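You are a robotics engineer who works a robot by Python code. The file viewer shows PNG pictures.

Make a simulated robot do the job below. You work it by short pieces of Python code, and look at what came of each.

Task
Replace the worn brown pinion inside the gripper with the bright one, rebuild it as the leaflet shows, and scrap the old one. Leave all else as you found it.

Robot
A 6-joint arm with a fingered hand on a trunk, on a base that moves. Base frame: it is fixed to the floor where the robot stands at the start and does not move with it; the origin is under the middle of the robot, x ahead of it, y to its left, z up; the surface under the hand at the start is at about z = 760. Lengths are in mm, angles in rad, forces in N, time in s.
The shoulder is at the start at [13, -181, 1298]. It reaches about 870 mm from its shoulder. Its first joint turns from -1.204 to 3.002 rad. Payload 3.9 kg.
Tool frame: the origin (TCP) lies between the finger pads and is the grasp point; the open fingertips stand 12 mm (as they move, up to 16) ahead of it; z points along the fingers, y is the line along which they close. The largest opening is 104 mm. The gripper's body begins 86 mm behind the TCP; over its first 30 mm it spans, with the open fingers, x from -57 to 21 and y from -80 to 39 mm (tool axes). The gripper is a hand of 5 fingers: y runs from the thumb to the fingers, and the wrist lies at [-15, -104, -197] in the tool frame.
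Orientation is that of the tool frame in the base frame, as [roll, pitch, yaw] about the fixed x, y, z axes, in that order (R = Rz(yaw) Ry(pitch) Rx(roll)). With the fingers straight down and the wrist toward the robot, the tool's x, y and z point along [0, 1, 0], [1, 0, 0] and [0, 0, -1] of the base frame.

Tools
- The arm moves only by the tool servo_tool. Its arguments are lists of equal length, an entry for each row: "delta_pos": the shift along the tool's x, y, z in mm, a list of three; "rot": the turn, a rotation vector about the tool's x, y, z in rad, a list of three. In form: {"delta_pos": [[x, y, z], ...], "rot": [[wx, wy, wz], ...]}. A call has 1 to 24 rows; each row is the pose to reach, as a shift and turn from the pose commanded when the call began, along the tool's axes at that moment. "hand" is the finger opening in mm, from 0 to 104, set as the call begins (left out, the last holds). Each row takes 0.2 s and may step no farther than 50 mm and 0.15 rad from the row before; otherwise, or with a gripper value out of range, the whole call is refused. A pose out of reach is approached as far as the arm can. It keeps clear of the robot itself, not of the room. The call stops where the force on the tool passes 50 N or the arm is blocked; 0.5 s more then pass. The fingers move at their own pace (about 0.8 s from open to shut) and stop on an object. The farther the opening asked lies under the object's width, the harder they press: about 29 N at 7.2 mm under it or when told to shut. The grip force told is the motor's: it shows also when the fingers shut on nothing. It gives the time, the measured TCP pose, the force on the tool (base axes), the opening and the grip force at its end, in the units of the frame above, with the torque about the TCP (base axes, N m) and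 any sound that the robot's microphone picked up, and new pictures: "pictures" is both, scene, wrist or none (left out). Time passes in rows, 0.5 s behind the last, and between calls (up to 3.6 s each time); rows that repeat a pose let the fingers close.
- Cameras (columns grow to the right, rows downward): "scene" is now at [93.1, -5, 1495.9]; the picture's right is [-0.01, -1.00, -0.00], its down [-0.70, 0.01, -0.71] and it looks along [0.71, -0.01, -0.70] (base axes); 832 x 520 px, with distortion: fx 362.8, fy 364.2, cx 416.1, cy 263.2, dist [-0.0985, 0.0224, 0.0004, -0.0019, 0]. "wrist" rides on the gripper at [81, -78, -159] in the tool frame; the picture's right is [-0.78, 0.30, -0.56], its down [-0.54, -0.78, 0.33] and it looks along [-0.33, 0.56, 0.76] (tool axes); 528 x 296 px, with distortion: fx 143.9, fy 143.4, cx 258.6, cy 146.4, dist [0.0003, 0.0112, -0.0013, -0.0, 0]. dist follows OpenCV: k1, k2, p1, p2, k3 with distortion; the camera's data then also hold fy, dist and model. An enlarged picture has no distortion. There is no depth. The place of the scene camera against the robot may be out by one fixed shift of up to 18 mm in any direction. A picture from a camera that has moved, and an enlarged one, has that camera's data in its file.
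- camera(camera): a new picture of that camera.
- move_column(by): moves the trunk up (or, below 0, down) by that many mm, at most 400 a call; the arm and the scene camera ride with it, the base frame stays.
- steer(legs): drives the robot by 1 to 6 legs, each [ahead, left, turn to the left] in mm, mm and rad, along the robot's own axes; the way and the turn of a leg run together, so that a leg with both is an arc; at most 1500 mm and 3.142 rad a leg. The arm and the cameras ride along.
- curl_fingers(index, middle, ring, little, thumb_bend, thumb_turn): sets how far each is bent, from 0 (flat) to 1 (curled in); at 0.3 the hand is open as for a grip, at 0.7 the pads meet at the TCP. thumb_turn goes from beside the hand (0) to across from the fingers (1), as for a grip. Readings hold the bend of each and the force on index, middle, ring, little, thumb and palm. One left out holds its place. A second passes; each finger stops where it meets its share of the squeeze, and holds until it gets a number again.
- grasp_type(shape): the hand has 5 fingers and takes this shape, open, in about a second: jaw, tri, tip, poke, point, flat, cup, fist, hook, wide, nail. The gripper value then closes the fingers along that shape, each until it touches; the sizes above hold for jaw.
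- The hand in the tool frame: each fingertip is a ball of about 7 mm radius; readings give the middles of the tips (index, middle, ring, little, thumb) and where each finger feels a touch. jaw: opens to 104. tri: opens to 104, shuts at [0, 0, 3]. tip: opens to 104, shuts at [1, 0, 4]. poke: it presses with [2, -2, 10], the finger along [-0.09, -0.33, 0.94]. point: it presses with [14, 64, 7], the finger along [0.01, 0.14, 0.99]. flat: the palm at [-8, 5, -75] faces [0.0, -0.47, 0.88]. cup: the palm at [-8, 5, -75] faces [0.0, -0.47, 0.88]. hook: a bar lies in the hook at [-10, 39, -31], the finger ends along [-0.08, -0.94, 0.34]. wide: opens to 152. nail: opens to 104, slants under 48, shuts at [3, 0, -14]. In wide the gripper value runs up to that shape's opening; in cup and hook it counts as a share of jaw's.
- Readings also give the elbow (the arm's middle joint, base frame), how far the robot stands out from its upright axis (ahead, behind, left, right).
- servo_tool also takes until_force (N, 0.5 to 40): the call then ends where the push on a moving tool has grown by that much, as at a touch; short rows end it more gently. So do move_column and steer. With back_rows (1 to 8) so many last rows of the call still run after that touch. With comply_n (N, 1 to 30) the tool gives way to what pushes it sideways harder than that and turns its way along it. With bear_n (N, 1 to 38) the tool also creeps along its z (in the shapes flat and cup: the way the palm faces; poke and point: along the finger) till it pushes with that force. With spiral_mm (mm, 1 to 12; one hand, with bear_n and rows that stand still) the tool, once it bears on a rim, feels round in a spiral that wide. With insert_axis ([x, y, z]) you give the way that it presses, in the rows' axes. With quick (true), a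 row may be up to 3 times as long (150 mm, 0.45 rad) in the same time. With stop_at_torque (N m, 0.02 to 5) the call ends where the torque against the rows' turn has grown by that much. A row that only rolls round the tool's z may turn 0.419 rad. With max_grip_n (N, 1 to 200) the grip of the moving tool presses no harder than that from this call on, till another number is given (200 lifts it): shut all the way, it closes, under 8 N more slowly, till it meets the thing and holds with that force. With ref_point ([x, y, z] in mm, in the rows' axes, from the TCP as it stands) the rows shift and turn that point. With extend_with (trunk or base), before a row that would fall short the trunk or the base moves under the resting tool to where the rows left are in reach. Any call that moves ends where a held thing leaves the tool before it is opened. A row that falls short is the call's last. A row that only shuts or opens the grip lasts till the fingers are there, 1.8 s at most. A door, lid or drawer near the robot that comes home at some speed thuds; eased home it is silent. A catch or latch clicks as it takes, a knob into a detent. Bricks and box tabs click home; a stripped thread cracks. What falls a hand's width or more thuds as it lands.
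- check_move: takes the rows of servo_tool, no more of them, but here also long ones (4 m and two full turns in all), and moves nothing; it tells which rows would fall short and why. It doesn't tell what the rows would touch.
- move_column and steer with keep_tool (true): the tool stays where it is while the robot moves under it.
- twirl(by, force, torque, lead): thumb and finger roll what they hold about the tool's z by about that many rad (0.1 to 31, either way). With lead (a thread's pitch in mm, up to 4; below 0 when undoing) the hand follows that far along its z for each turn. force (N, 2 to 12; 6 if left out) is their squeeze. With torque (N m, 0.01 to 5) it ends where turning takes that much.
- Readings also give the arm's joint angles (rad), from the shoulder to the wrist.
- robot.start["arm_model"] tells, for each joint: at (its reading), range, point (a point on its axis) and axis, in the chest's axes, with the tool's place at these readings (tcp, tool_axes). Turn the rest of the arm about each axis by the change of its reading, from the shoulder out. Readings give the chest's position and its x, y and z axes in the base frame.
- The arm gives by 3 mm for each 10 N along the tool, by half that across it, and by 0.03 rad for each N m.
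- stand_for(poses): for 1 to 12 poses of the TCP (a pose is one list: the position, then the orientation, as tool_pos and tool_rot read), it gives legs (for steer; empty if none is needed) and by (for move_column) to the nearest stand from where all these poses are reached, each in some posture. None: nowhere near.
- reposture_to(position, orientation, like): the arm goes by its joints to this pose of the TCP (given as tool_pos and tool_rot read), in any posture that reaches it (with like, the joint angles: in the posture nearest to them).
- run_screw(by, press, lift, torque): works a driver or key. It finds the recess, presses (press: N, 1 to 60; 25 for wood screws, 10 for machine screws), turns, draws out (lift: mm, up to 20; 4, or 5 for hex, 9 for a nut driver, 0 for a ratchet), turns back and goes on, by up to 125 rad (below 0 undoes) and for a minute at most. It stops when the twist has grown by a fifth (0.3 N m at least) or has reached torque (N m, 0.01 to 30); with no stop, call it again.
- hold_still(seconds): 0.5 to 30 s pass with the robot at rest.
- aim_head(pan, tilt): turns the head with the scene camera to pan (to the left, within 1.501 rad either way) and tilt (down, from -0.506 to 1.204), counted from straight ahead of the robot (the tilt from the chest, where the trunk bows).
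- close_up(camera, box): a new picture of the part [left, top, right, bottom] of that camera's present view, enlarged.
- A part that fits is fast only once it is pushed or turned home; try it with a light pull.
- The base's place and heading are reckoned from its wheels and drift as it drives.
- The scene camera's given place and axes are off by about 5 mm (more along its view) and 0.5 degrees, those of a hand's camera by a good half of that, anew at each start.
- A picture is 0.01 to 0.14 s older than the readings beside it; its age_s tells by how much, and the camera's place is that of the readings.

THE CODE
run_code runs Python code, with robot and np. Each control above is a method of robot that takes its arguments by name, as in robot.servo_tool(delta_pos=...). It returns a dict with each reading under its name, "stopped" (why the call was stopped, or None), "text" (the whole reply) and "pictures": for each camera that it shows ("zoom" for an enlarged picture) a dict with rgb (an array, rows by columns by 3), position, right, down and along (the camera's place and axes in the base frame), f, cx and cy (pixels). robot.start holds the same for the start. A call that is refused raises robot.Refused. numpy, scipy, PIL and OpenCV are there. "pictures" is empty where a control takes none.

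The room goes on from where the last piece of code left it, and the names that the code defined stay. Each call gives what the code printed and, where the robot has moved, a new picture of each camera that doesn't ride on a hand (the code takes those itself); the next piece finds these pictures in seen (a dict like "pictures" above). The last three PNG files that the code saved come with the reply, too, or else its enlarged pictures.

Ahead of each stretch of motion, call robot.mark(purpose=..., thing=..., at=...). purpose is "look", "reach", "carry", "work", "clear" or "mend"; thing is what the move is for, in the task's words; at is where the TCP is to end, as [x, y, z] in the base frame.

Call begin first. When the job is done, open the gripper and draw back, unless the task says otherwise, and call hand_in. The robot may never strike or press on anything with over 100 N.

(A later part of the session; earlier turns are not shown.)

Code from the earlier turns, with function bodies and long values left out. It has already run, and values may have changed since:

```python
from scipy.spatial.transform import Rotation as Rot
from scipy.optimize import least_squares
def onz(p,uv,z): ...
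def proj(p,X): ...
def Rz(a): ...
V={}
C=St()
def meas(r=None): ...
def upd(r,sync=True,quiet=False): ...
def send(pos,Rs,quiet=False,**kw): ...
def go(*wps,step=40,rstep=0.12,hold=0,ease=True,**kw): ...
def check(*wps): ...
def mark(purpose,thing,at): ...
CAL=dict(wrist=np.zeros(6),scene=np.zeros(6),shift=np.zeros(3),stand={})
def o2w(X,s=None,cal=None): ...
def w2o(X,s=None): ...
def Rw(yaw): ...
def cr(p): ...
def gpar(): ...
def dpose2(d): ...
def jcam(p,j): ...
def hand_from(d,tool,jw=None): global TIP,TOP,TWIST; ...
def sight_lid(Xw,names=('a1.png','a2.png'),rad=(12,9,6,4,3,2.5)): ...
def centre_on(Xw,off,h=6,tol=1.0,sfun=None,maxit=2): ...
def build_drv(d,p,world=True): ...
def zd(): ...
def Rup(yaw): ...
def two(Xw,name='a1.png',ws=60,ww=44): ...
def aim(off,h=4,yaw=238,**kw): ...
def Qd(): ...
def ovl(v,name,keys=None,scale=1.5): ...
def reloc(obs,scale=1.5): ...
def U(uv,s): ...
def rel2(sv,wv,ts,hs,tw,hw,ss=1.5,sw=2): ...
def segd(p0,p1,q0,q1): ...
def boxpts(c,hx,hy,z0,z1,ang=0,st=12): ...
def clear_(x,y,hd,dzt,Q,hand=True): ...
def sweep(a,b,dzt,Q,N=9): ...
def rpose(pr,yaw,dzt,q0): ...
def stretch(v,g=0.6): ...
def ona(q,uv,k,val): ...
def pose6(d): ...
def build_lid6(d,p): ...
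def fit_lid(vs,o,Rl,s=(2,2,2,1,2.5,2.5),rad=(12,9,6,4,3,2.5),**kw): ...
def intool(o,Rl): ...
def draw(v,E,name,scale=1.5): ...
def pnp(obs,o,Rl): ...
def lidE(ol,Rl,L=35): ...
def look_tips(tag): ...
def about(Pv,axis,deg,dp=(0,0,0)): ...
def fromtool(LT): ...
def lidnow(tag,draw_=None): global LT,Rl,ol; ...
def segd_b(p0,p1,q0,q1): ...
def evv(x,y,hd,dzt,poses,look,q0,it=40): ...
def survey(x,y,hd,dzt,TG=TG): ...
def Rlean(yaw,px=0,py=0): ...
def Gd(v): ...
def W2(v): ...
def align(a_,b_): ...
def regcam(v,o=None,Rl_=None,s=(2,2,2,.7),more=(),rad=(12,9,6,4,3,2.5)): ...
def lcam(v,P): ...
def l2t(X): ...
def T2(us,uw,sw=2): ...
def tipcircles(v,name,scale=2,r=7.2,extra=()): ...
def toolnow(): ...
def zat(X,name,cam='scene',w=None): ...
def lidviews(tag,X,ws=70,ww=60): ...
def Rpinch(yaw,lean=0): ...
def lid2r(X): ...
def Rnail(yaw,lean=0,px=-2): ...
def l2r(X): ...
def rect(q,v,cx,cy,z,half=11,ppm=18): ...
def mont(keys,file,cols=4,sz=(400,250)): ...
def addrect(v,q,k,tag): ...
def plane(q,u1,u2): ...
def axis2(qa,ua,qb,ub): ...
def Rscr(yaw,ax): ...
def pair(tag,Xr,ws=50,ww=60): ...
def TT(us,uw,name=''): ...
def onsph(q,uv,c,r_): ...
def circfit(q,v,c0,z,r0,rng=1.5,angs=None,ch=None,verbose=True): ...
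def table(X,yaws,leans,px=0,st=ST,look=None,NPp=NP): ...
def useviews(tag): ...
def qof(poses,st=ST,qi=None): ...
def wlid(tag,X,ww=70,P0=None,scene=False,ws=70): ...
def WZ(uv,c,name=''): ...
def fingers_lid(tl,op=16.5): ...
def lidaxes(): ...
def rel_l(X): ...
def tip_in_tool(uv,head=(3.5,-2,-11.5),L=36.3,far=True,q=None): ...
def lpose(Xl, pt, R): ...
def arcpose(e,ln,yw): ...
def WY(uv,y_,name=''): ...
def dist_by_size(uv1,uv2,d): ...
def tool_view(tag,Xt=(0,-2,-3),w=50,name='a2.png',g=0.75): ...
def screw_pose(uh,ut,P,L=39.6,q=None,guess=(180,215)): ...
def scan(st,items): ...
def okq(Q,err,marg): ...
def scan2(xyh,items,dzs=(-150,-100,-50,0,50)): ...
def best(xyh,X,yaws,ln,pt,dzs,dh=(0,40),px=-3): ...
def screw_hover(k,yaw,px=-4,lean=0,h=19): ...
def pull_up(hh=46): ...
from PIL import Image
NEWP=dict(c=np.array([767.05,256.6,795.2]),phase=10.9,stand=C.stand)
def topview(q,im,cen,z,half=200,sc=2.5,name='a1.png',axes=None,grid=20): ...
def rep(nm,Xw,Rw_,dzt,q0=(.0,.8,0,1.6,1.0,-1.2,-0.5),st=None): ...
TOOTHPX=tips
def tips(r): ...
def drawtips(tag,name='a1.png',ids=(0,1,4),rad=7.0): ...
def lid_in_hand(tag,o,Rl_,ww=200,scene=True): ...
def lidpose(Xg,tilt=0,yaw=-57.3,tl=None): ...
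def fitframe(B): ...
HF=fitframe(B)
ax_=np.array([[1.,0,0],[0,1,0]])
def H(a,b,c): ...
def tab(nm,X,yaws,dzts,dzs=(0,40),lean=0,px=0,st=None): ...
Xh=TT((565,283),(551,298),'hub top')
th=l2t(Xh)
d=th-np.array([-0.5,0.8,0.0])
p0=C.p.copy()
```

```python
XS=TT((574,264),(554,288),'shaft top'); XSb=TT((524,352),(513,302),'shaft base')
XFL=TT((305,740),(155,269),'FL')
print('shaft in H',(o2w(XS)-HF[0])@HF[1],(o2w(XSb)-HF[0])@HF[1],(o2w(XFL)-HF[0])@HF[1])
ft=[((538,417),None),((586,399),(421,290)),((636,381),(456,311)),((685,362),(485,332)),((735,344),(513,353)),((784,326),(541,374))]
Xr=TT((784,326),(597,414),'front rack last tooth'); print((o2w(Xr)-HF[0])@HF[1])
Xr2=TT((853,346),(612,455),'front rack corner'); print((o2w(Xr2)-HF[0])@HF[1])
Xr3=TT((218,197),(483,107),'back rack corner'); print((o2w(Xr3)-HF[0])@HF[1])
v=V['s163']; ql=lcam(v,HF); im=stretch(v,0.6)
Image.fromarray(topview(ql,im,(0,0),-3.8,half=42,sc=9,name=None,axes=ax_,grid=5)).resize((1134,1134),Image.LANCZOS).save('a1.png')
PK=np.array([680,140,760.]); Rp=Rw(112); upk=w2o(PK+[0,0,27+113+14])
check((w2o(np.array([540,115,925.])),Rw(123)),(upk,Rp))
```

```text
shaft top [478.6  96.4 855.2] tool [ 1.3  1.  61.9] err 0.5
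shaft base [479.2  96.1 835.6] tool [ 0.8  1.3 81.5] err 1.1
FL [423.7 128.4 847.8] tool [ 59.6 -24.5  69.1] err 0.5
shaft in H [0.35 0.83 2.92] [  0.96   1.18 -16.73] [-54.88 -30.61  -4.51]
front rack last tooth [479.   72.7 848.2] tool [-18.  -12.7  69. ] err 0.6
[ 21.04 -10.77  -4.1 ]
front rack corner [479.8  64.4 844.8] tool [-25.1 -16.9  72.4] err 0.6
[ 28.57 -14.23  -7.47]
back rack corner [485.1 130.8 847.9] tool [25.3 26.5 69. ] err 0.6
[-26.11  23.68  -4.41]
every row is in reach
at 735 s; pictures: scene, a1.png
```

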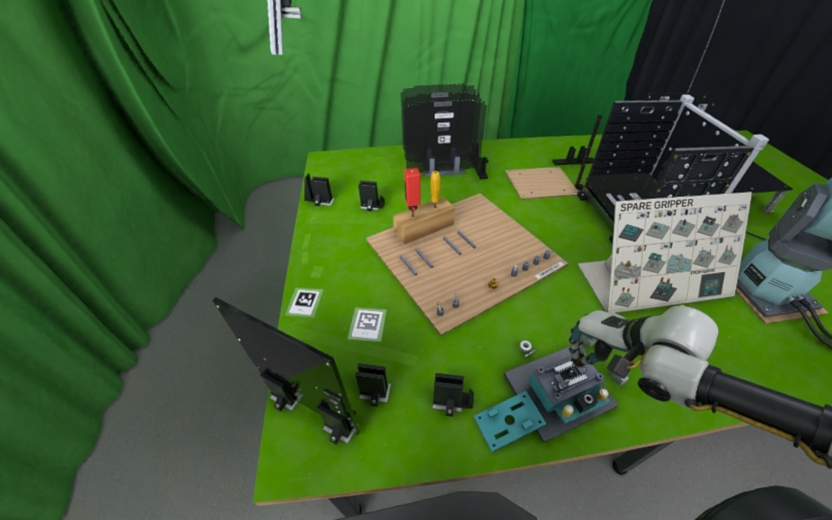

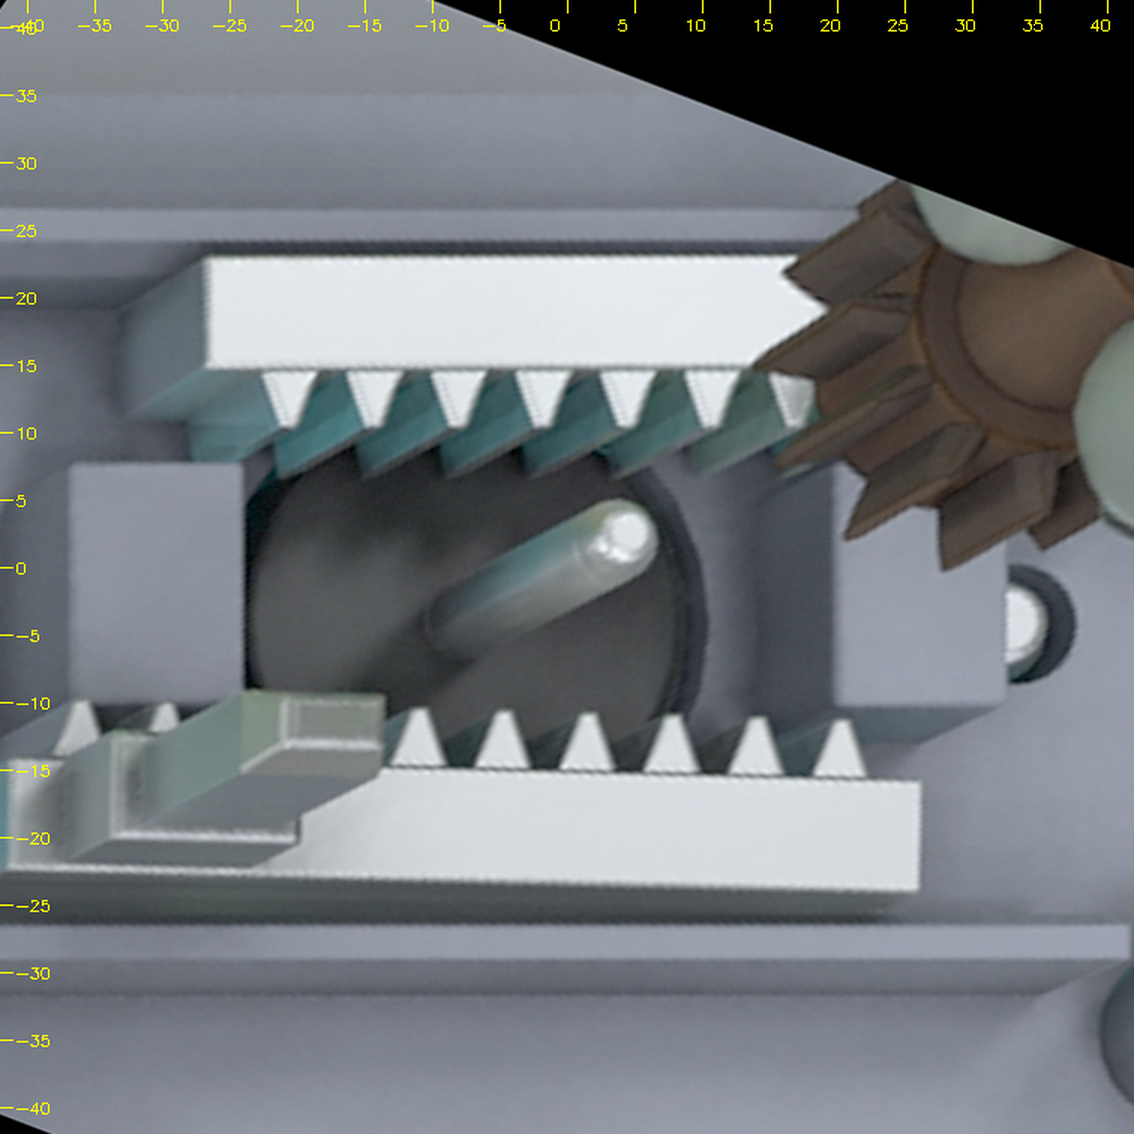

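```python
mark('carry','worn brown pinion',w2o(PK+[0,0,27.5]))
r=go((w2o(np.array([540,115,925.])),Rw(123)),(upk,Rp),step=42)
if not r['stopped']:
    r=upd(robot.move_column(by=-113))
    print(r['joint angles'],r['elbow'])
    p_,R_=meas(); pair('164',p_+[0,0,-20],ws=50,ww=90)
```

```text
t 737.7 pos [692.8 121.3 915.9] rpy [179.97   0.06 110.18] F [1.1, 0.4, -0.7] M [-0.01, 0.05, -0.03] w 5.0 gf 12.2 ff [7.6, 5.4, 0.1, 0.1, 10.9, 0.0] stop None
   > touch: [[5.3, 6.1, 3.3], [-6.4, 6.9, 2.9], -, -, [-1.0, -4.3, 3.1]]
   > joints allow a turn about the tool's z of: [1.745, -0.524]
   > stops so far: 2
t 739.6 pos [693.  119.4 802.7] rpy [179.97   0.11 110.12] F [-0.5, -0.7, 0.0] M [-0.03, -0.03, 0.0] w 5.1 gf 12.3 ff [9.0, 5.6, 0.0, 0.0, 11.0, 0.0] stop None
   > touch: [[6.1, 5.8, 4.0], [-5.8, 6.5, 4.2], -, -, [0.5, -4.1, 3.0]]
   > stops so far: 2
[0.496, 0.543, 0.0, 1.22, 0.592, -1.08, -0.182] [285.4, 86.5, 990.6]
at 740 s; pictures: scene, a1.png, a2.png
```

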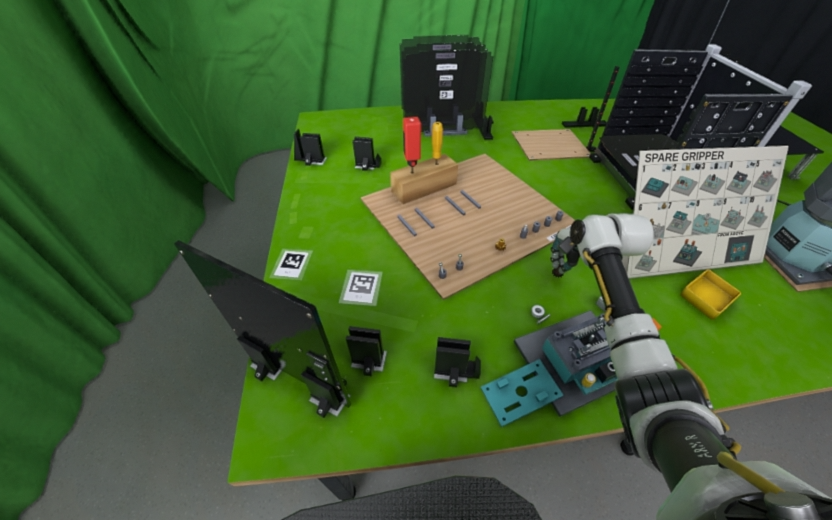

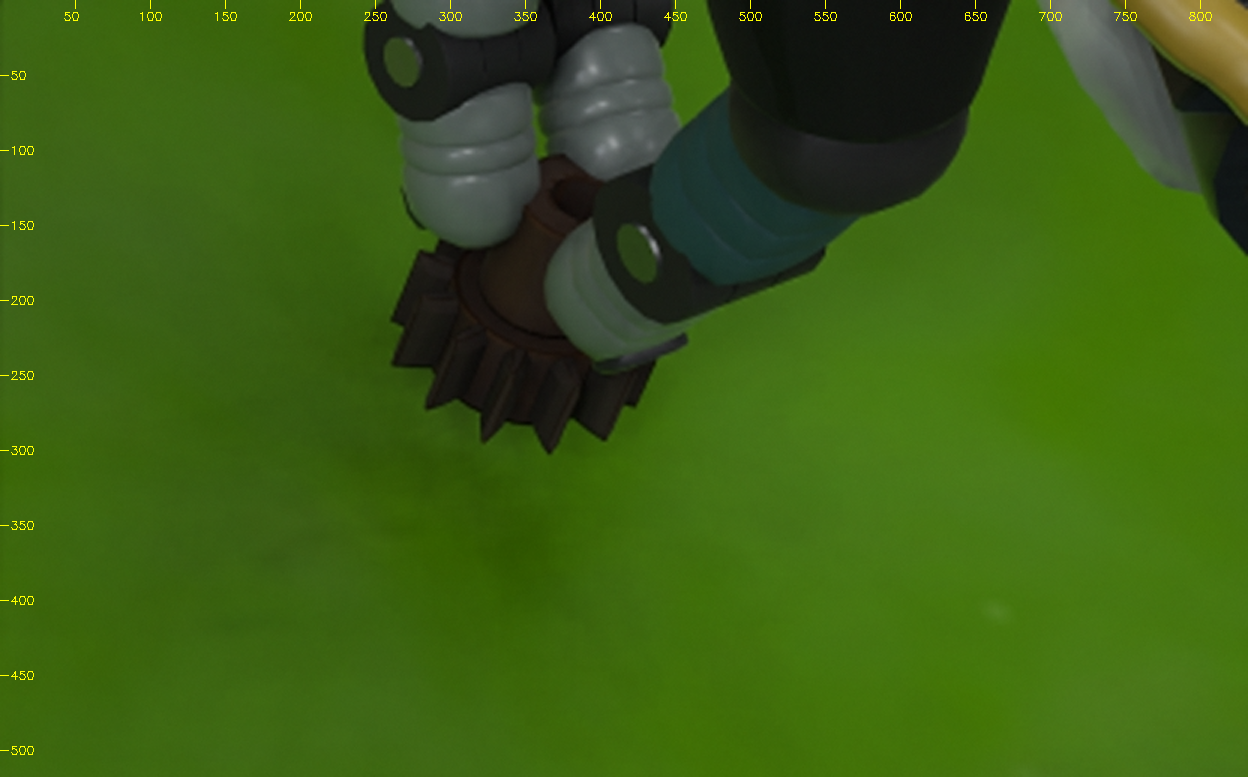

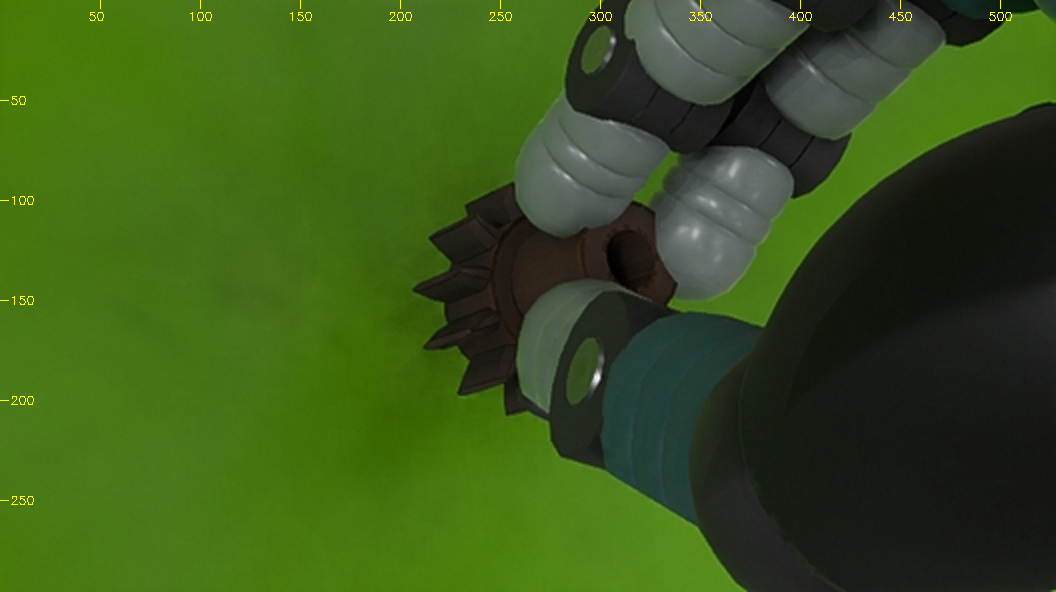

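```python
p0=C.p.copy()
mark('carry','worn brown pinion',p0+[0,0,-15])
r=send([p0+[0,0,-z] for z in (5,10,12.5,14.5,16.5,18.5)],[C.R]*6,until_force=2.5)
if r['stopped']:
    OLDP=o2w(meas()[0]); 
    mark('clear','worn brown pinion',C.p+[0,0,35])
    r=send([C.p+[0,0,0.3]]*2,[C.R]*2,hand=32)
    p_,R_=meas(); pair('165',p_+[0,0,-12],ws=50,ww=90)
```

```text
t 741.4 pos [692.8 122.  788.2] rpy [179.97   0.06 110.35] F [-0.3, 0.3, 0.2] M [-0.02, 0.0, 0.0] w 5.2 gf 12.1 ff [8.8, 6.1, 0.1, 0.0, 10.9, 0.0] stop stopped in row 6: the force on the tool changed by as much as was asked; the commanded pose now lies on the row's line, as far along as the tool got
   > touch: [[5.6, 4.9, 3.7], [-5.0, 7.2, 6.9], -, -, [0.6, -3.5, 3.2]]
   > joints allow a turn about the tool's z of: [1.745, -0.698]
   > stops so far: 2
   > stopped in row 6: the force on the tool changed by as much as was asked; the commanded pose now lies on the row's line, as far along as the tool got
t 742.8 pos [692.7 121.9 787.8] rpy [179.97   0.06 110.35] F [-0.4, -0.2, -0.2] M [-0.01, -0.02, -0.03] w 33.2 gf 0.0 ff [0.0, 0.0, 0.0, 0.0, 0.1, 0.0] stop None
   > joints allow a turn about the tool's z of: [1.745, -0.698]
   > stops so far: 2
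at 743 s; pictures: scene, a1.png, a2.png
```

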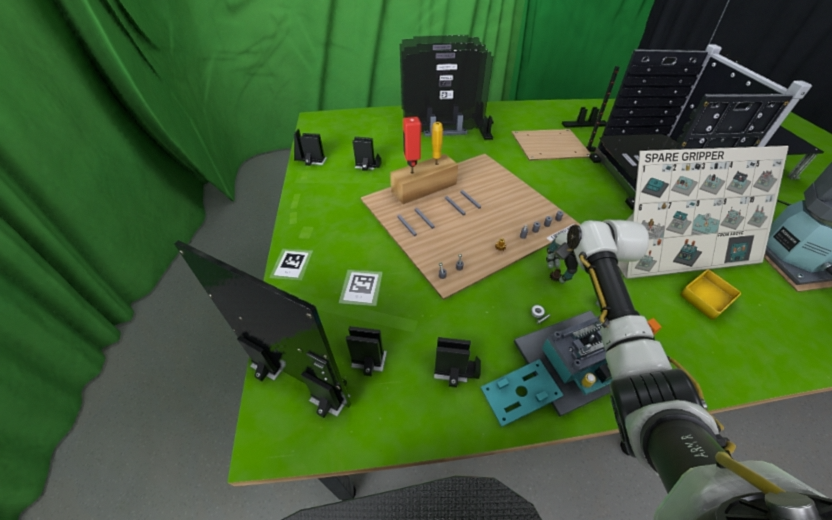

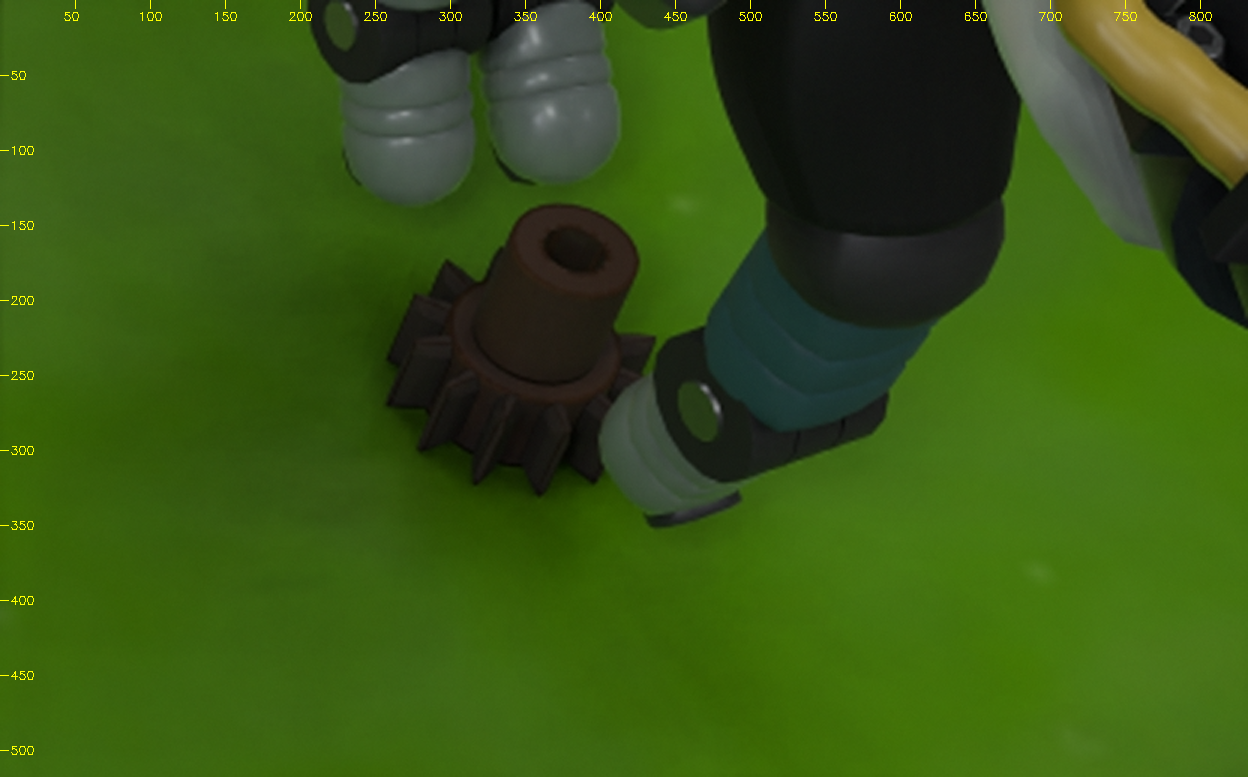

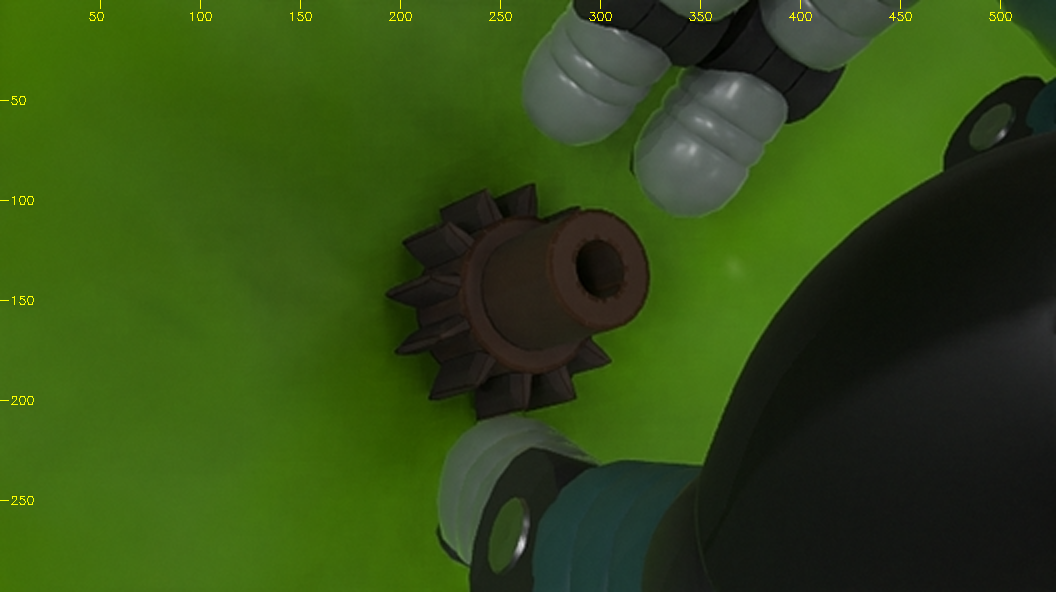

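```python
OLDP=o2w(TT((575,249),(601,268),'old hub top')); print(OLDP)
Rn=Rw(100); hov=NEWP['c']+[0,0,20]-Rn@np.array([0,1.0,0])
t=check((C.p+[0,0,25],),(C.p+[15,35,45],Rw(108)),(hov+[-10,-20,14],Rn),(hov,Rn),(hov-[0,0,22],Rn))
if 'every row' in t:
    mark('reach','bright pinion',hov-[0,0,20])
    r=go((C.p+[0,0,25],),(C.p+[15,35,45],Rw(108)),(hov+[-10,-20,14],Rn),(hov,Rn),step=38,hand=28)
    print(r['joint angles'],r['fingertips'])
    pair('166',NEWP['c']+[0,0,0],ws=50,ww=90)
```

```text
old hub top [697.6 120.5 784.4] tool [-2.5  3.2  2.4] err 0.1
[683.86 142.31 784.44]
every row is in reach
t 745.0 pos [767.5 254.3 814.7] rpy [179.79   0.    97.86] F [-0.3, 0.5, -0.2] M [0.0, -0.01, -0.05] w 26.9 gf 0.2 ff [0.1, 0.0, 0.0, 0.1, 0.0, 0.1] stop None
   > joints allow a turn about the tool's z of: [0.698, -0.349]
   > stops so far: 2
[0.908, 0.204, 0.0, 0.677, 0.068, -0.908, 0.101] [[9.2, 21.4, 3.9], [-9.1, 21.3, 3.4], [-25.5, -7.4, -55.6], [-35.8, -7.6, -62.0], [0.8, -21.9, 3.0]]
at 745 s; pictures: scene, a1.png, a2.png
```

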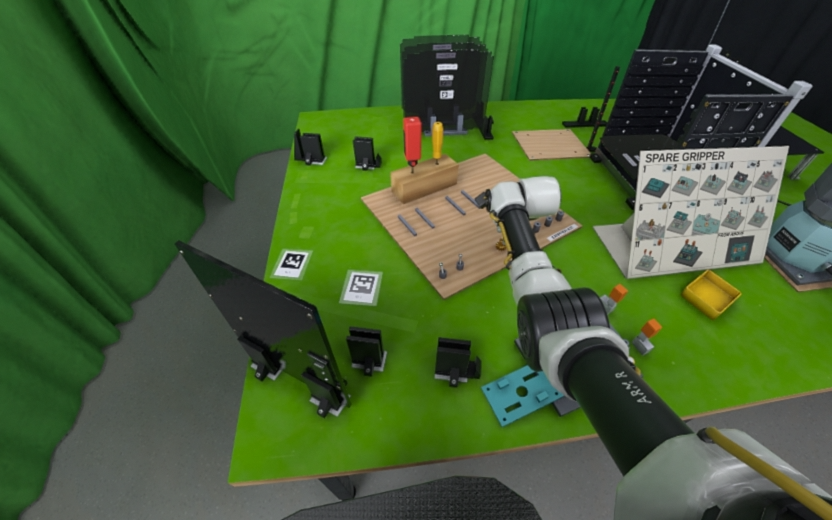

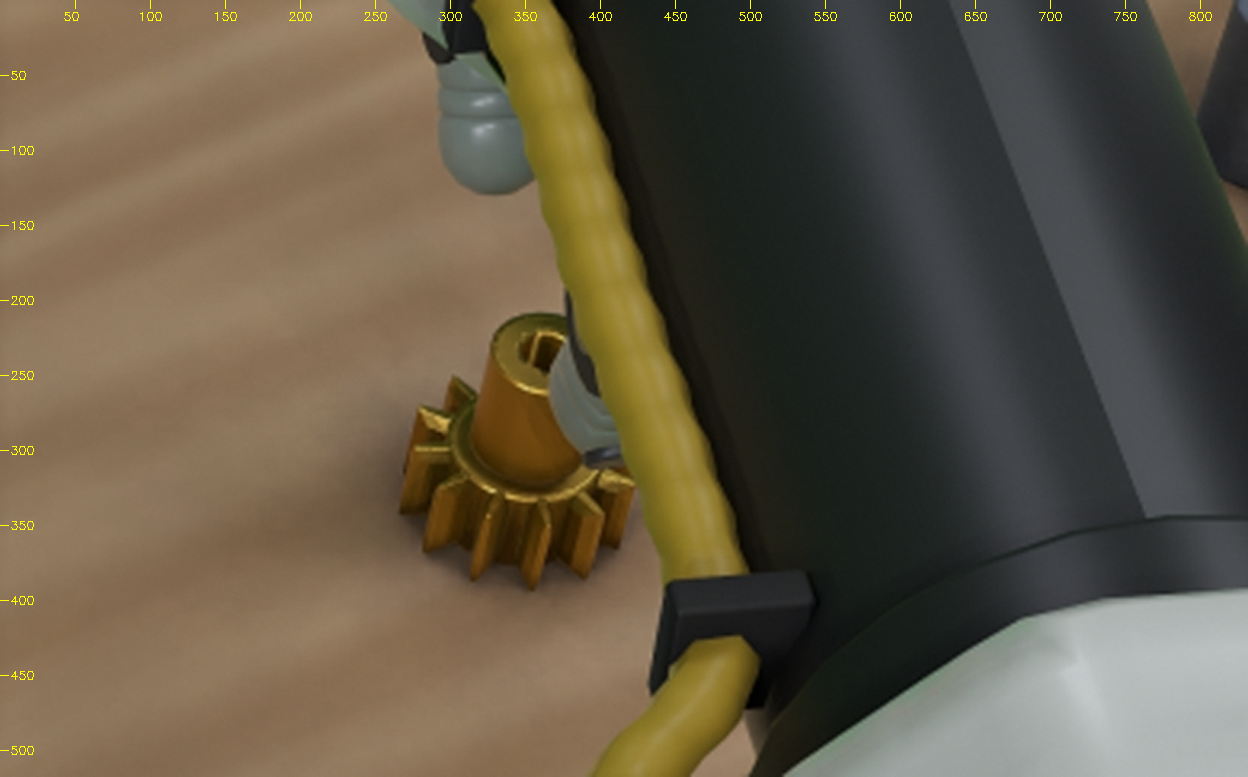

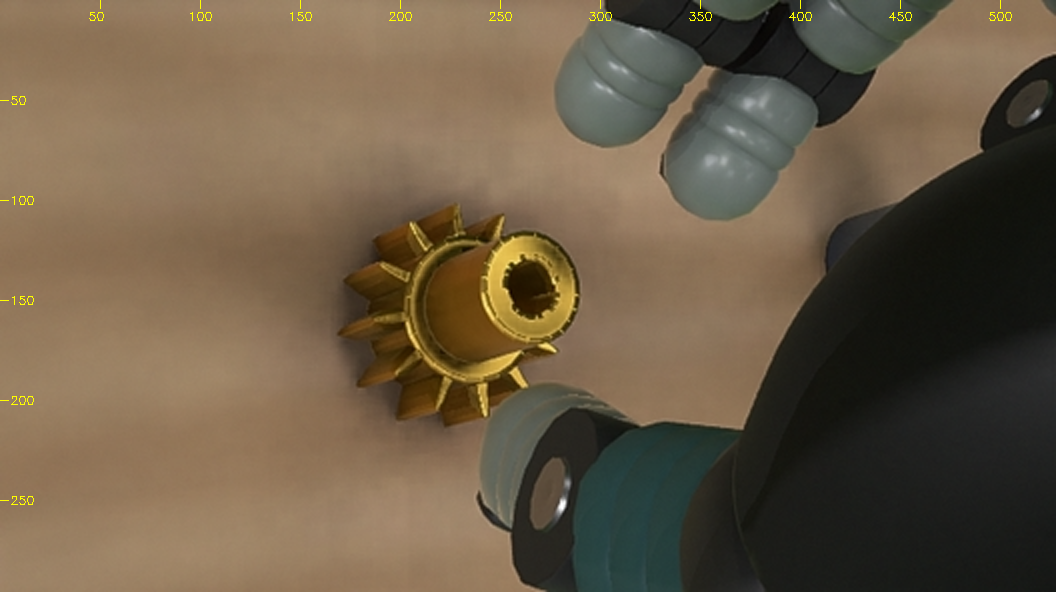

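```python
Xh=TT((548,353),(530,287),'hub top')
cw,rw=circfit(C.qw,V['w166'],onz(C.qw,U((530,287),2),795.2),795.2,6.9,rng=0.6); th=l2t(cw); print(th,C.tl[0],meas()[0],C.p)
d=th-np.array([0.0,1.0,-0.6]); pe=C.p+C.R@d; print(d)
mark('reach','bright pinion',pe)
r=go((pe+[0,0,7],),step=13,ease=False,quiet=True)
r=go((pe,),step=3.5,until_force=3,ease=False)
print(r['joint angles'])
pair('167',NEWP['c']+[0,0,-8],ws=50,ww=90)
```

```text
hub top [769.6 256.7 792.9] tool [ 0.4  1.7 22.2] err 0.1
centre [768.5  257.39] r 6.442 med 0.077
[ 1.22  0.77 19.97] [767.9  256.06 815.17] [767.5 254.3 814.7] [766.06 256.46 815.2 ]
[ 1.22 -0.23 20.57]
t 747.1 pos [767.  256.2 794.4] rpy [179.79   0.    97.86] F [0.0, 0.1, -0.2] M [0.01, -0.01, 0.02] w 26.9 gf 0.1 ff [0.0, 0.0, 0.0, 0.1, 0.1, 0.1] stop None
   > joints allow a turn about the tool's z of: [0.524, -0.175]
   > stops so far: 2
[0.932, 0.195, 0.0, 0.564, 0.061, -0.819, 0.098]
at 747 s; pictures: scene, a1.png, a2.png
```

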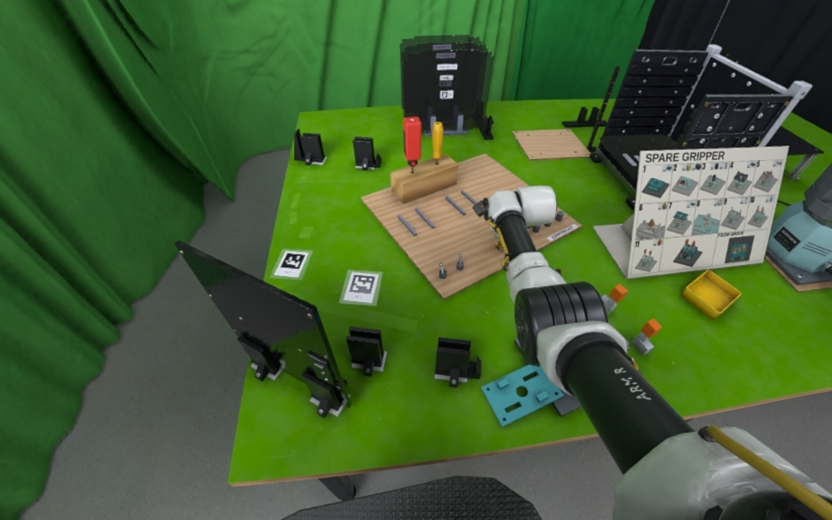

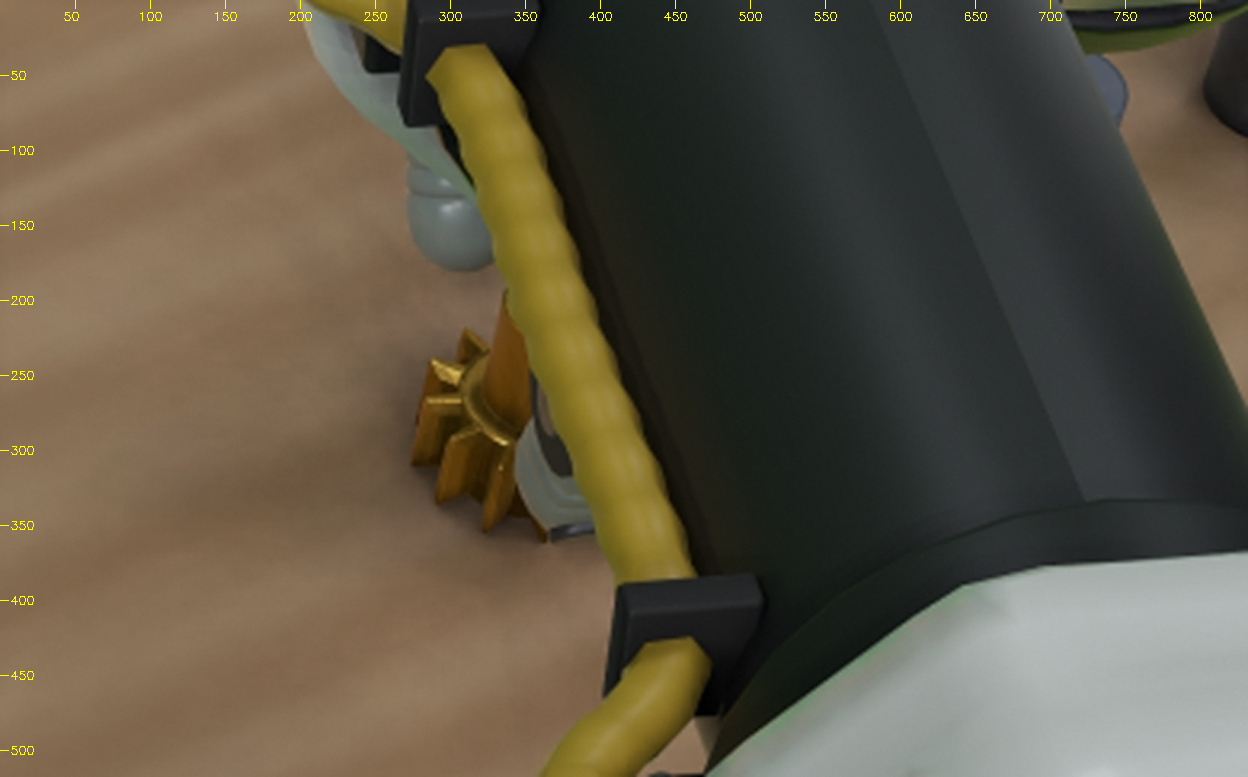

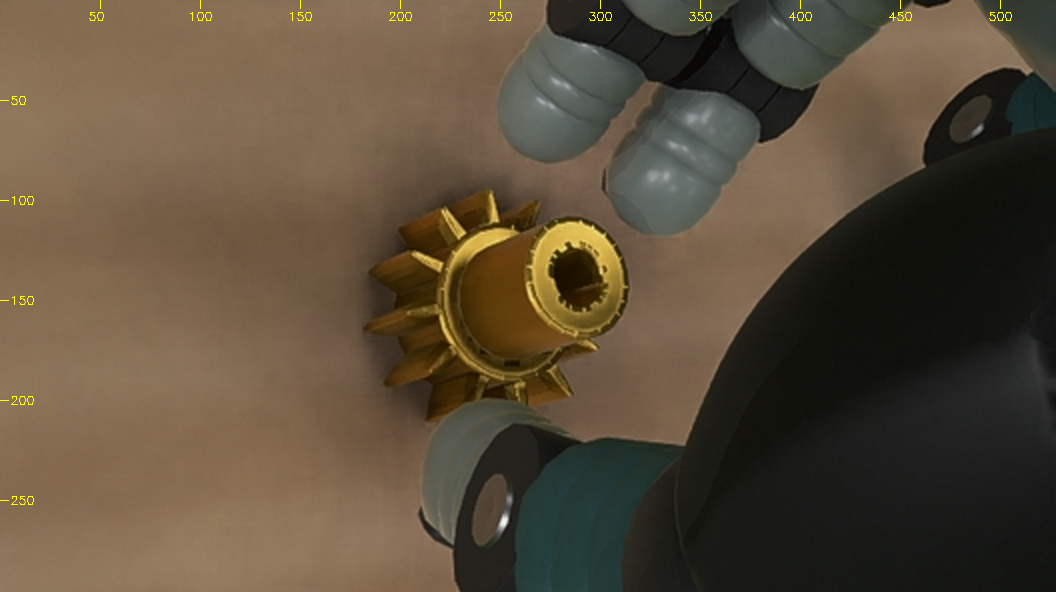

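```python
cw,rw=circfit(C.qw,V['w167'],onz(C.qw,U((577,278),2),795.0),795.0,6.9,rng=0.6); th=l2t(cw); print(th)
d=th-np.array([0.0,1.0,-0.8]); print(d)
if np.abs(d).max()<2.5:
    pg=C.p+C.R@d
    mark('reach','bright pinion',pg)
    r=send([pg]*4,[C.R]*4,hand=0,max_grip_n=12)
    print(r['fingertips'])
    pair('168',NEWP['c']+[0,0,-8],ws=50,ww=70)
```

```text
centre [768.9  255.81] r 6.641 med 0.095
[-0.21  0.03 -2.17]
[-0.21 -0.97 -1.37]
t 748.4 pos [766.6 255.8 795. ] rpy [179.79   0.    97.86] F [0.6, 0.2, 0.0] M [-0.01, -0.07, -0.01] w 4.8 gf 12.3 ff [5.0, 5.8, 0.0, 0.0, 9.2, 0.0] stop None
   > mean force: [0.06, -0.17, -0.08]
   > touch: [[4.6, 6.3, 4.7], [-4.7, 4.7, 3.5], -, -, [1.0, -5.8, 2.5]]
   > joints allow a turn about the tool's z of: [0.524, -0.349]
   > stops so far: 2
[[9.6, 9.2, 4.1], [-9.0, 8.2, 4.4], [-25.1, -6.8, -57.3], [-36.4, -7.9, -63.6], [1.7, -10.1, 2.1]]
at 748 s; pictures: scene, a1.png, a2.png
```

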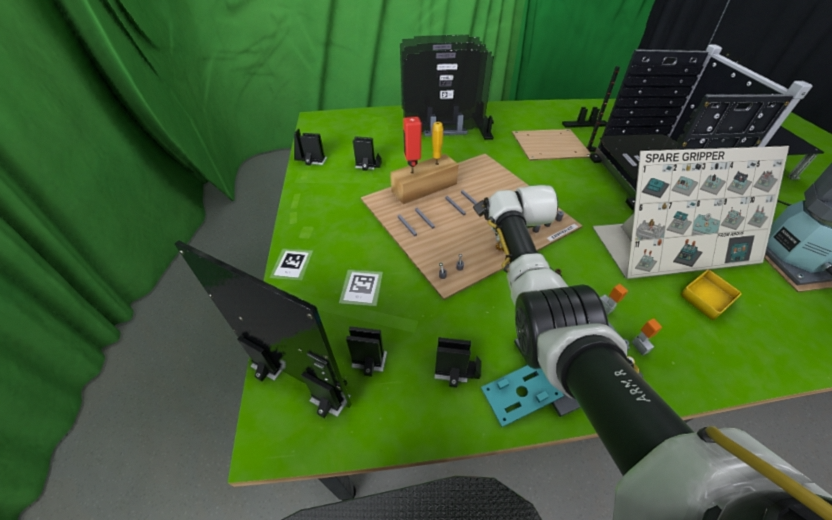

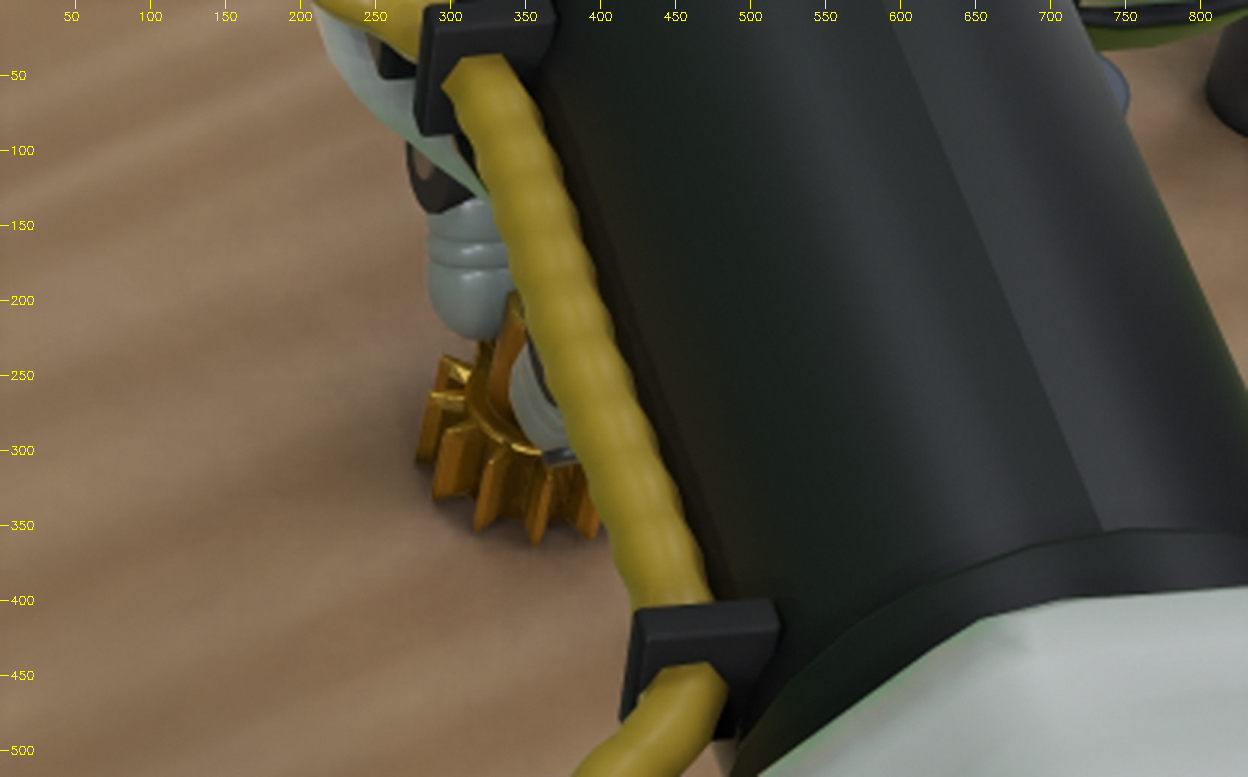

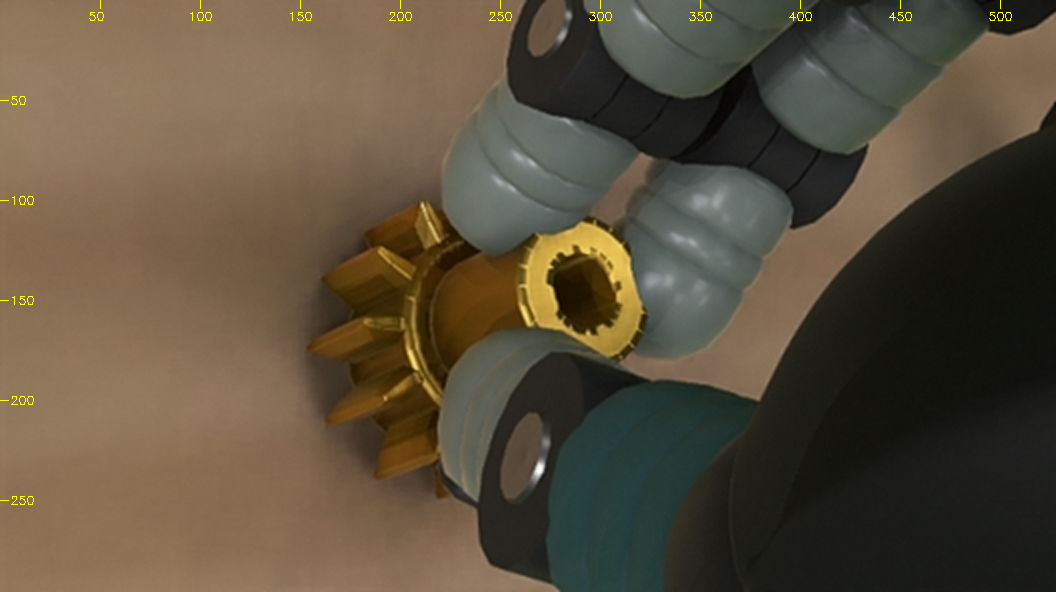

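```python
def pin_fit(obs,c0,ph0,HT=13.3,HB=27.0,RT=13.55,zprior=None,verbose=True):
    """obs: list of (cam, scale, kind, uv); kinds 'b','t' tooth tips bottom/top, 'h' hub top centre. Returns hub-top centre and R (x axis = a tooth)"""
    def model(x):
        R=Rot.from_rotvec(np.radians([x[3],x[4],0])).as_matrix()@Rz(np.radians(x[5])); k=np.radians(np.arange(12)*30)
        ring=np.c_[RT*np.cos(k),RT*np.sin(k),0*k]
        return R,{'b':x[:3]+(ring-[0,0,HB])@R.T,'t':x[:3]+(ring-[0,0,HT])@R.T,'h':x[None,:3]}
    def res(x):
        R,M=model(x); out=[]
        for q,s_,kd,uv in obs:
            P=np.atleast_2d(proj(q,M[kd])); e=P-U(uv,s_); i=np.argmin(np.linalg.norm(e,axis=1))
            mm=np.linalg.norm(M[kd][i]-q['position'])/q['f']; out+=list(e[i]*mm)
        if zprior is not None: out.append((x[2]-zprior[0])*0.15/zprior[1])
        return np.array(out)
    best_=None
    for ph in (ph0-10,ph0,ph0+10):
        s_=least_squares(res,[*c0,0,0,ph])
        if best_ is None or s_.cost<best_.cost: best_=s_
    x=best_.x; R,M=model(x)
    if verbose: print('hub top',x[:3].round(2),'tilt',x[3:5].round(1),'phase %.1f'%(x[5]%30),'rms %.2f'%np.sqrt(np.mean(best_.fun**2)),'bottom',(x[:3]-HB*R[:,2]).round(2))
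    return x[:3],R
ob=[(C.qw,2,'b',u) for u in [(365,236),(320,280),(306,348),(326,421),(375,477)]]+[(C.qw,2,'t',u) for u in [(423,202),(380,250),(363,323),(384,397)]]+[(C.qw,2,'h',(583,293))]
pc,pR=pin_fit(ob,cw,10.9,zprior=(795,0.7))
PIN=(l2t(pc),C.tl[1].T@pR); print(PIN[0],PIN[1][:,2], 'tooth phase in tool',np.degrees(np.arctan2(PIN[1][1,0],PIN[1][0,0]))%30)
```

```text
hub top [765.88 256.65 795.08] tilt [-2.5 -0.6] phase 4.0 rms 0.32 bottom [766.15 255.47 768.11]
[ 1.89 -0.4  -1.65] [ 0.05 -0.   -1.  ] tooth phase in tool 3.7458330982242245
at 748 s; pictures: none, as the robot has not moved
```

```python
q7=cr(V['w167']); q6=cr(V['w166'])
o7=[(q7,2,'b',u) for u in [(369,272),(363,329),(385,384),(426,421),(398,231)]]+[(q7,2,'t',u) for u in [(412,252),(406,314),(428,375),(443,208),(489,191),(599,349),(572,394)]]+[(q7,2,'h',(577,278))]
for HT_,HB_ in ((13.3,27),(12,27),(11,27),(12,26),(11,26),(10,26),(11,25),(10,25)):
    print(HT_,HB_,end=' '); pin_fit(o7,cw,10.9,HT=HT_,HB=HB_,zprior=(795,0.3))
qs_=cr(V['np_s']); qw_=cr(V['np_w'])
o8=[(qs_,1.5,'b',u) for u in [(374,494),(401,535),(455,569),(525,579),(586,569),(624,535)]]+[(qs_,1.5,'t',u) for u in [(440,338),(401,369),(396,412),(421,455),(480,482),(545,489),(608,487),(647,453),(650,411)]]+[(qs_,1.5,'h',(557,299)),(qw_,2,'h',(538,307))]+[(qw_,2,'t',u) for u in TOOTHPX[:5]]
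for HT_,HB_ in ((13.3,27),(12,27),(11,27),(12,26),(13,26),(14,27),(14,28)):
    print(HT_,HB_,end=' '); pin_fit(o8,NEWP['c'],10.9,HT=HT_,HB=HB_)
```

```text
13.3 27 hub top [767.81 256.88 794.78] tilt [-1.8 -2.9] phase 11.3 rms 0.37 bottom [769.19 256.04 767.82]
12 27 hub top [767.28 257.28 794.52] tilt [-2.7 -4.3] phase 11.3 rms 0.56 bottom [769.29 255.99 767.62]
11 27 hub top [766.84 257.6  794.36] tilt [-3.5 -5.4] phase 11.3 rms 0.69 bottom [769.37 255.95 767.53]
12 26 hub top [767.43 257.17 794.61] tilt [-1.7 -2.9] phase 11.4 rms 0.49 bottom [768.76 256.39 768.65]
11 26 hub top [767.   257.49 794.42] tilt [-2.5 -4.1] phase 11.4 rms 0.64 bottom [768.85 256.34 768.51]
10 26 hub top [766.56 257.82 794.27] tilt [-3.4 -5.3] phase 11.4 rms 0.77 bottom [768.95 256.28 768.42]
11 25 hub top [767.14 257.39 794.51] tilt [-1.5 -2.7] phase 11.4 rms 0.57 bottom [768.31 256.74 769.55]
10 25 hub top [766.7  257.71 794.33] tilt [-2.4 -4. ] phase 11.4 rms 0.71 bottom [768.43 256.67 769.41]
13.3 27 hub top [766.84 256.68 794.04] tilt [-1.1 -0.7] phase 11.0 rms 0.54 bottom [767.19 256.14 767.05]
12 27 hub top [766.46 256.77 793.31] tilt [-1.6 -2.7] phase 11.0 rms 0.82 bottom [767.72 256.01 766.35]
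11 27 hub top [766.04 257.14 793.12] tilt [-3. -5.] phase 11.5 rms 1.03 bottom [768.41 255.72 766.26]
12 26 hub top [766.86 256.67 792.94] tilt [-1.2 -0.7] phase 11.0 rms 0.66 bottom [767.18 256.13 766.95]
13 26 hub top [767.12 256.6  793.47] tilt [-0.9  0.4] phase 11.0 rms 0.45 bottom [766.92 256.21 767.48]
14 27 hub top [767.   256.63 794.42] tilt [-0.9 -0.1] phase 11.0 rms 0.40 bottom [767.04 256.19 767.42]
14 28 hub top [766.64 256.74 794.81] tilt [-1.3 -1.6] phase 11.0 rms 0.57 bottom [767.42 256.09 766.83]
at 748 s; pictures: none, as the robot has not moved
```

```python
def dimfit(sets):
    def res(x):
        out=[]; HT,HB,RT=x[:3]
        for j,ob_ in enumerate(sets):
            c=x[3+4*j:6+4*j]; k=np.radians(np.arange(12)*30+x[6+4*j]); ring=np.c_[RT*np.cos(k),RT*np.sin(k),0*k]
            M={'b':c+ring-[0,0,HB],'t':c+ring-[0,0,HT],'h':c[None]}
            for q,s_,kd,uv in ob_:
                P=np.atleast_2d(proj(q,M[kd])); e=P-U(uv,s_); i=np.argmin(np.linalg.norm(e,axis=1)); out+=list(e[i]*np.linalg.norm(M[kd][i]-q['position'])/q['f'])
            if j==1: out.append((c[2]-x[5])*.5)
        return np.array(out)
    s_=least_squares(res,[14,27,13.6,*NEWP['c'],11,*cw,11],loss='soft_l1',f_scale=.2); print(s_.x.round(2),np.sqrt(np.mean(s_.fun**2)).round(2)); return s_.x
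x=dimfit([o8,o7])
PD=dict(HT=x[0],HB=x[1],RT=x[2])
pc,pR=pin_fit(ob,cw,4,zprior=(x[9],0.5),**PD)
PIN=(l2t(pc),C.tl[1].T@pR); print(PIN[0],PIN[1][:,2], 'tooth phase in tool',np.degrees(np.arctan2(PIN[1][1,0],PIN[1][0,0]))%30)
```

```text
[ 15.38  26.85  13.67 767.   256.37 795.11  11.32 769.03 256.08 795.05  11.14] 0.22
hub top [767.16 255.59 794.43] tilt [-0.8  2.2] phase 2.7 rms 0.13 bottom [766.11 255.21 767.61]
[ 0.67  0.73 -1.  ] [ 0.01  0.04 -1.  ] tooth phase in tool 5.121324990451285
at 748 s; pictures: none, as the robot has not moved
```

```python
def pin_pose(bottom_r,phase_r,near_yaw):
    """tool pose that holds the pinion upright with its bottom centre at bottom_r and the given tooth phase (readings frame)"""
    best_=None
    for k in range(12):
        Rp_=Rz(np.radians(phase_r+30*k)); Rt=Rp_@PIN[1].T; yw=np.degrees(np.arctan2(Rt[1,0],Rt[0,0])); e=abs((yw-near_yaw+180)%360-180)
        if best_ is None or e<best_[0]: best_=(e,Rt)
    Rt=best_[1]; return (np.array(bottom_r)+[0,0,PD['HB']]-Rt@PIN[0],Rt)
hy=np.degrees(np.arctan2(HF[1][1,0],HF[1][0,0])-CAL['stand'][C.stand][2]); print(hy)
wp=pin_pose(XS+[0,0,9],hy+22.6,120); print(wp[0],Rot.from_matrix(wp[1]).as_euler('xyz',degrees=True))
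mark('carry','bright pinion',wp[0]-[0,0,29])
p0=C.p.copy()
r=send([p0+[0,0,3],p0+[0,0,10],p0+[-4,-2,20],p0+[-12,-6,27]],[C.R]*4)
r=upd(robot.move_column(by=113))
mid=(wp[0]+W2(HF[1][:,1])*70+[0,0,22],wp[1])
t=check(mid,(wp[0]+[0,0,10],wp[1]),wp)
if 'every row' in t and not r['stopped'] and r['grasp_force']>8:
    r=go(mid,(wp[0]+[0,0,10],wp[1]),wp,step=40)
    print(r['joint angles'])
    pair('169',XS+[0,0,10],ws=60,ww=90)
```

```text
-59.82076343033561
[478.32  95.51 890.02] [177.58  -0.6  117.89]
t 749.8 pos [753.8 250.1 825.2] rpy [179.79   0.    97.86] F [0.3, 0.3, 0.1] M [-0.04, -0.01, -0.03] w 5.0 gf 12.6 ff [5.7, 5.9, 0.0, 0.1, 10.4, 0.0] stop None
   > touch: [[6.1, 6.5, 4.0], [-5.7, 5.0, 3.1], -, -, [1.1, -5.0, 3.0]]
   > joints allow a turn about the tool's z of: [0.873, -0.524]
   > stops so far: 2
t 751.8 pos [753.9 249.  935.3] rpy [179.91   0.    97.86] F [-0.7, 0.3, -0.2] M [-0.05, 0.0, 0.03] w 4.6 gf 11.7 ff [5.6, 5.9, 0.1, 0.0, 10.2, 0.0] stop None
   > touch: [[6.6, 4.5, 3.8], [-6.1, 5.4, 3.7], -, -, [0.2, -5.7, 2.5]]
   > stops so far: 2
every row is in reach
t 755.0 pos [478.8  93.5 892.4] rpy [177.39  -0.52 117.97] F [0.1, 0.3, -0.8] M [0.04, -0.03, 0.02] w 4.9 gf 12.2 ff [6.1, 6.1, 0.1, 0.0, 10.4, 0.1] stop None
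   > touch: [[6.0, 5.0, 3.6], [-6.1, 5.3, 4.8], -, -, [0.9, -4.8, 3.4]]
   > joints allow a turn about the tool's z of: [2.094, -1.92]
   > stops so far: 2
[-0.534, 1.019, 0.0, 1.958, 0.623, -0.602, 0.393]
at 755 s; pictures: scene, a1.png, a2.png
```

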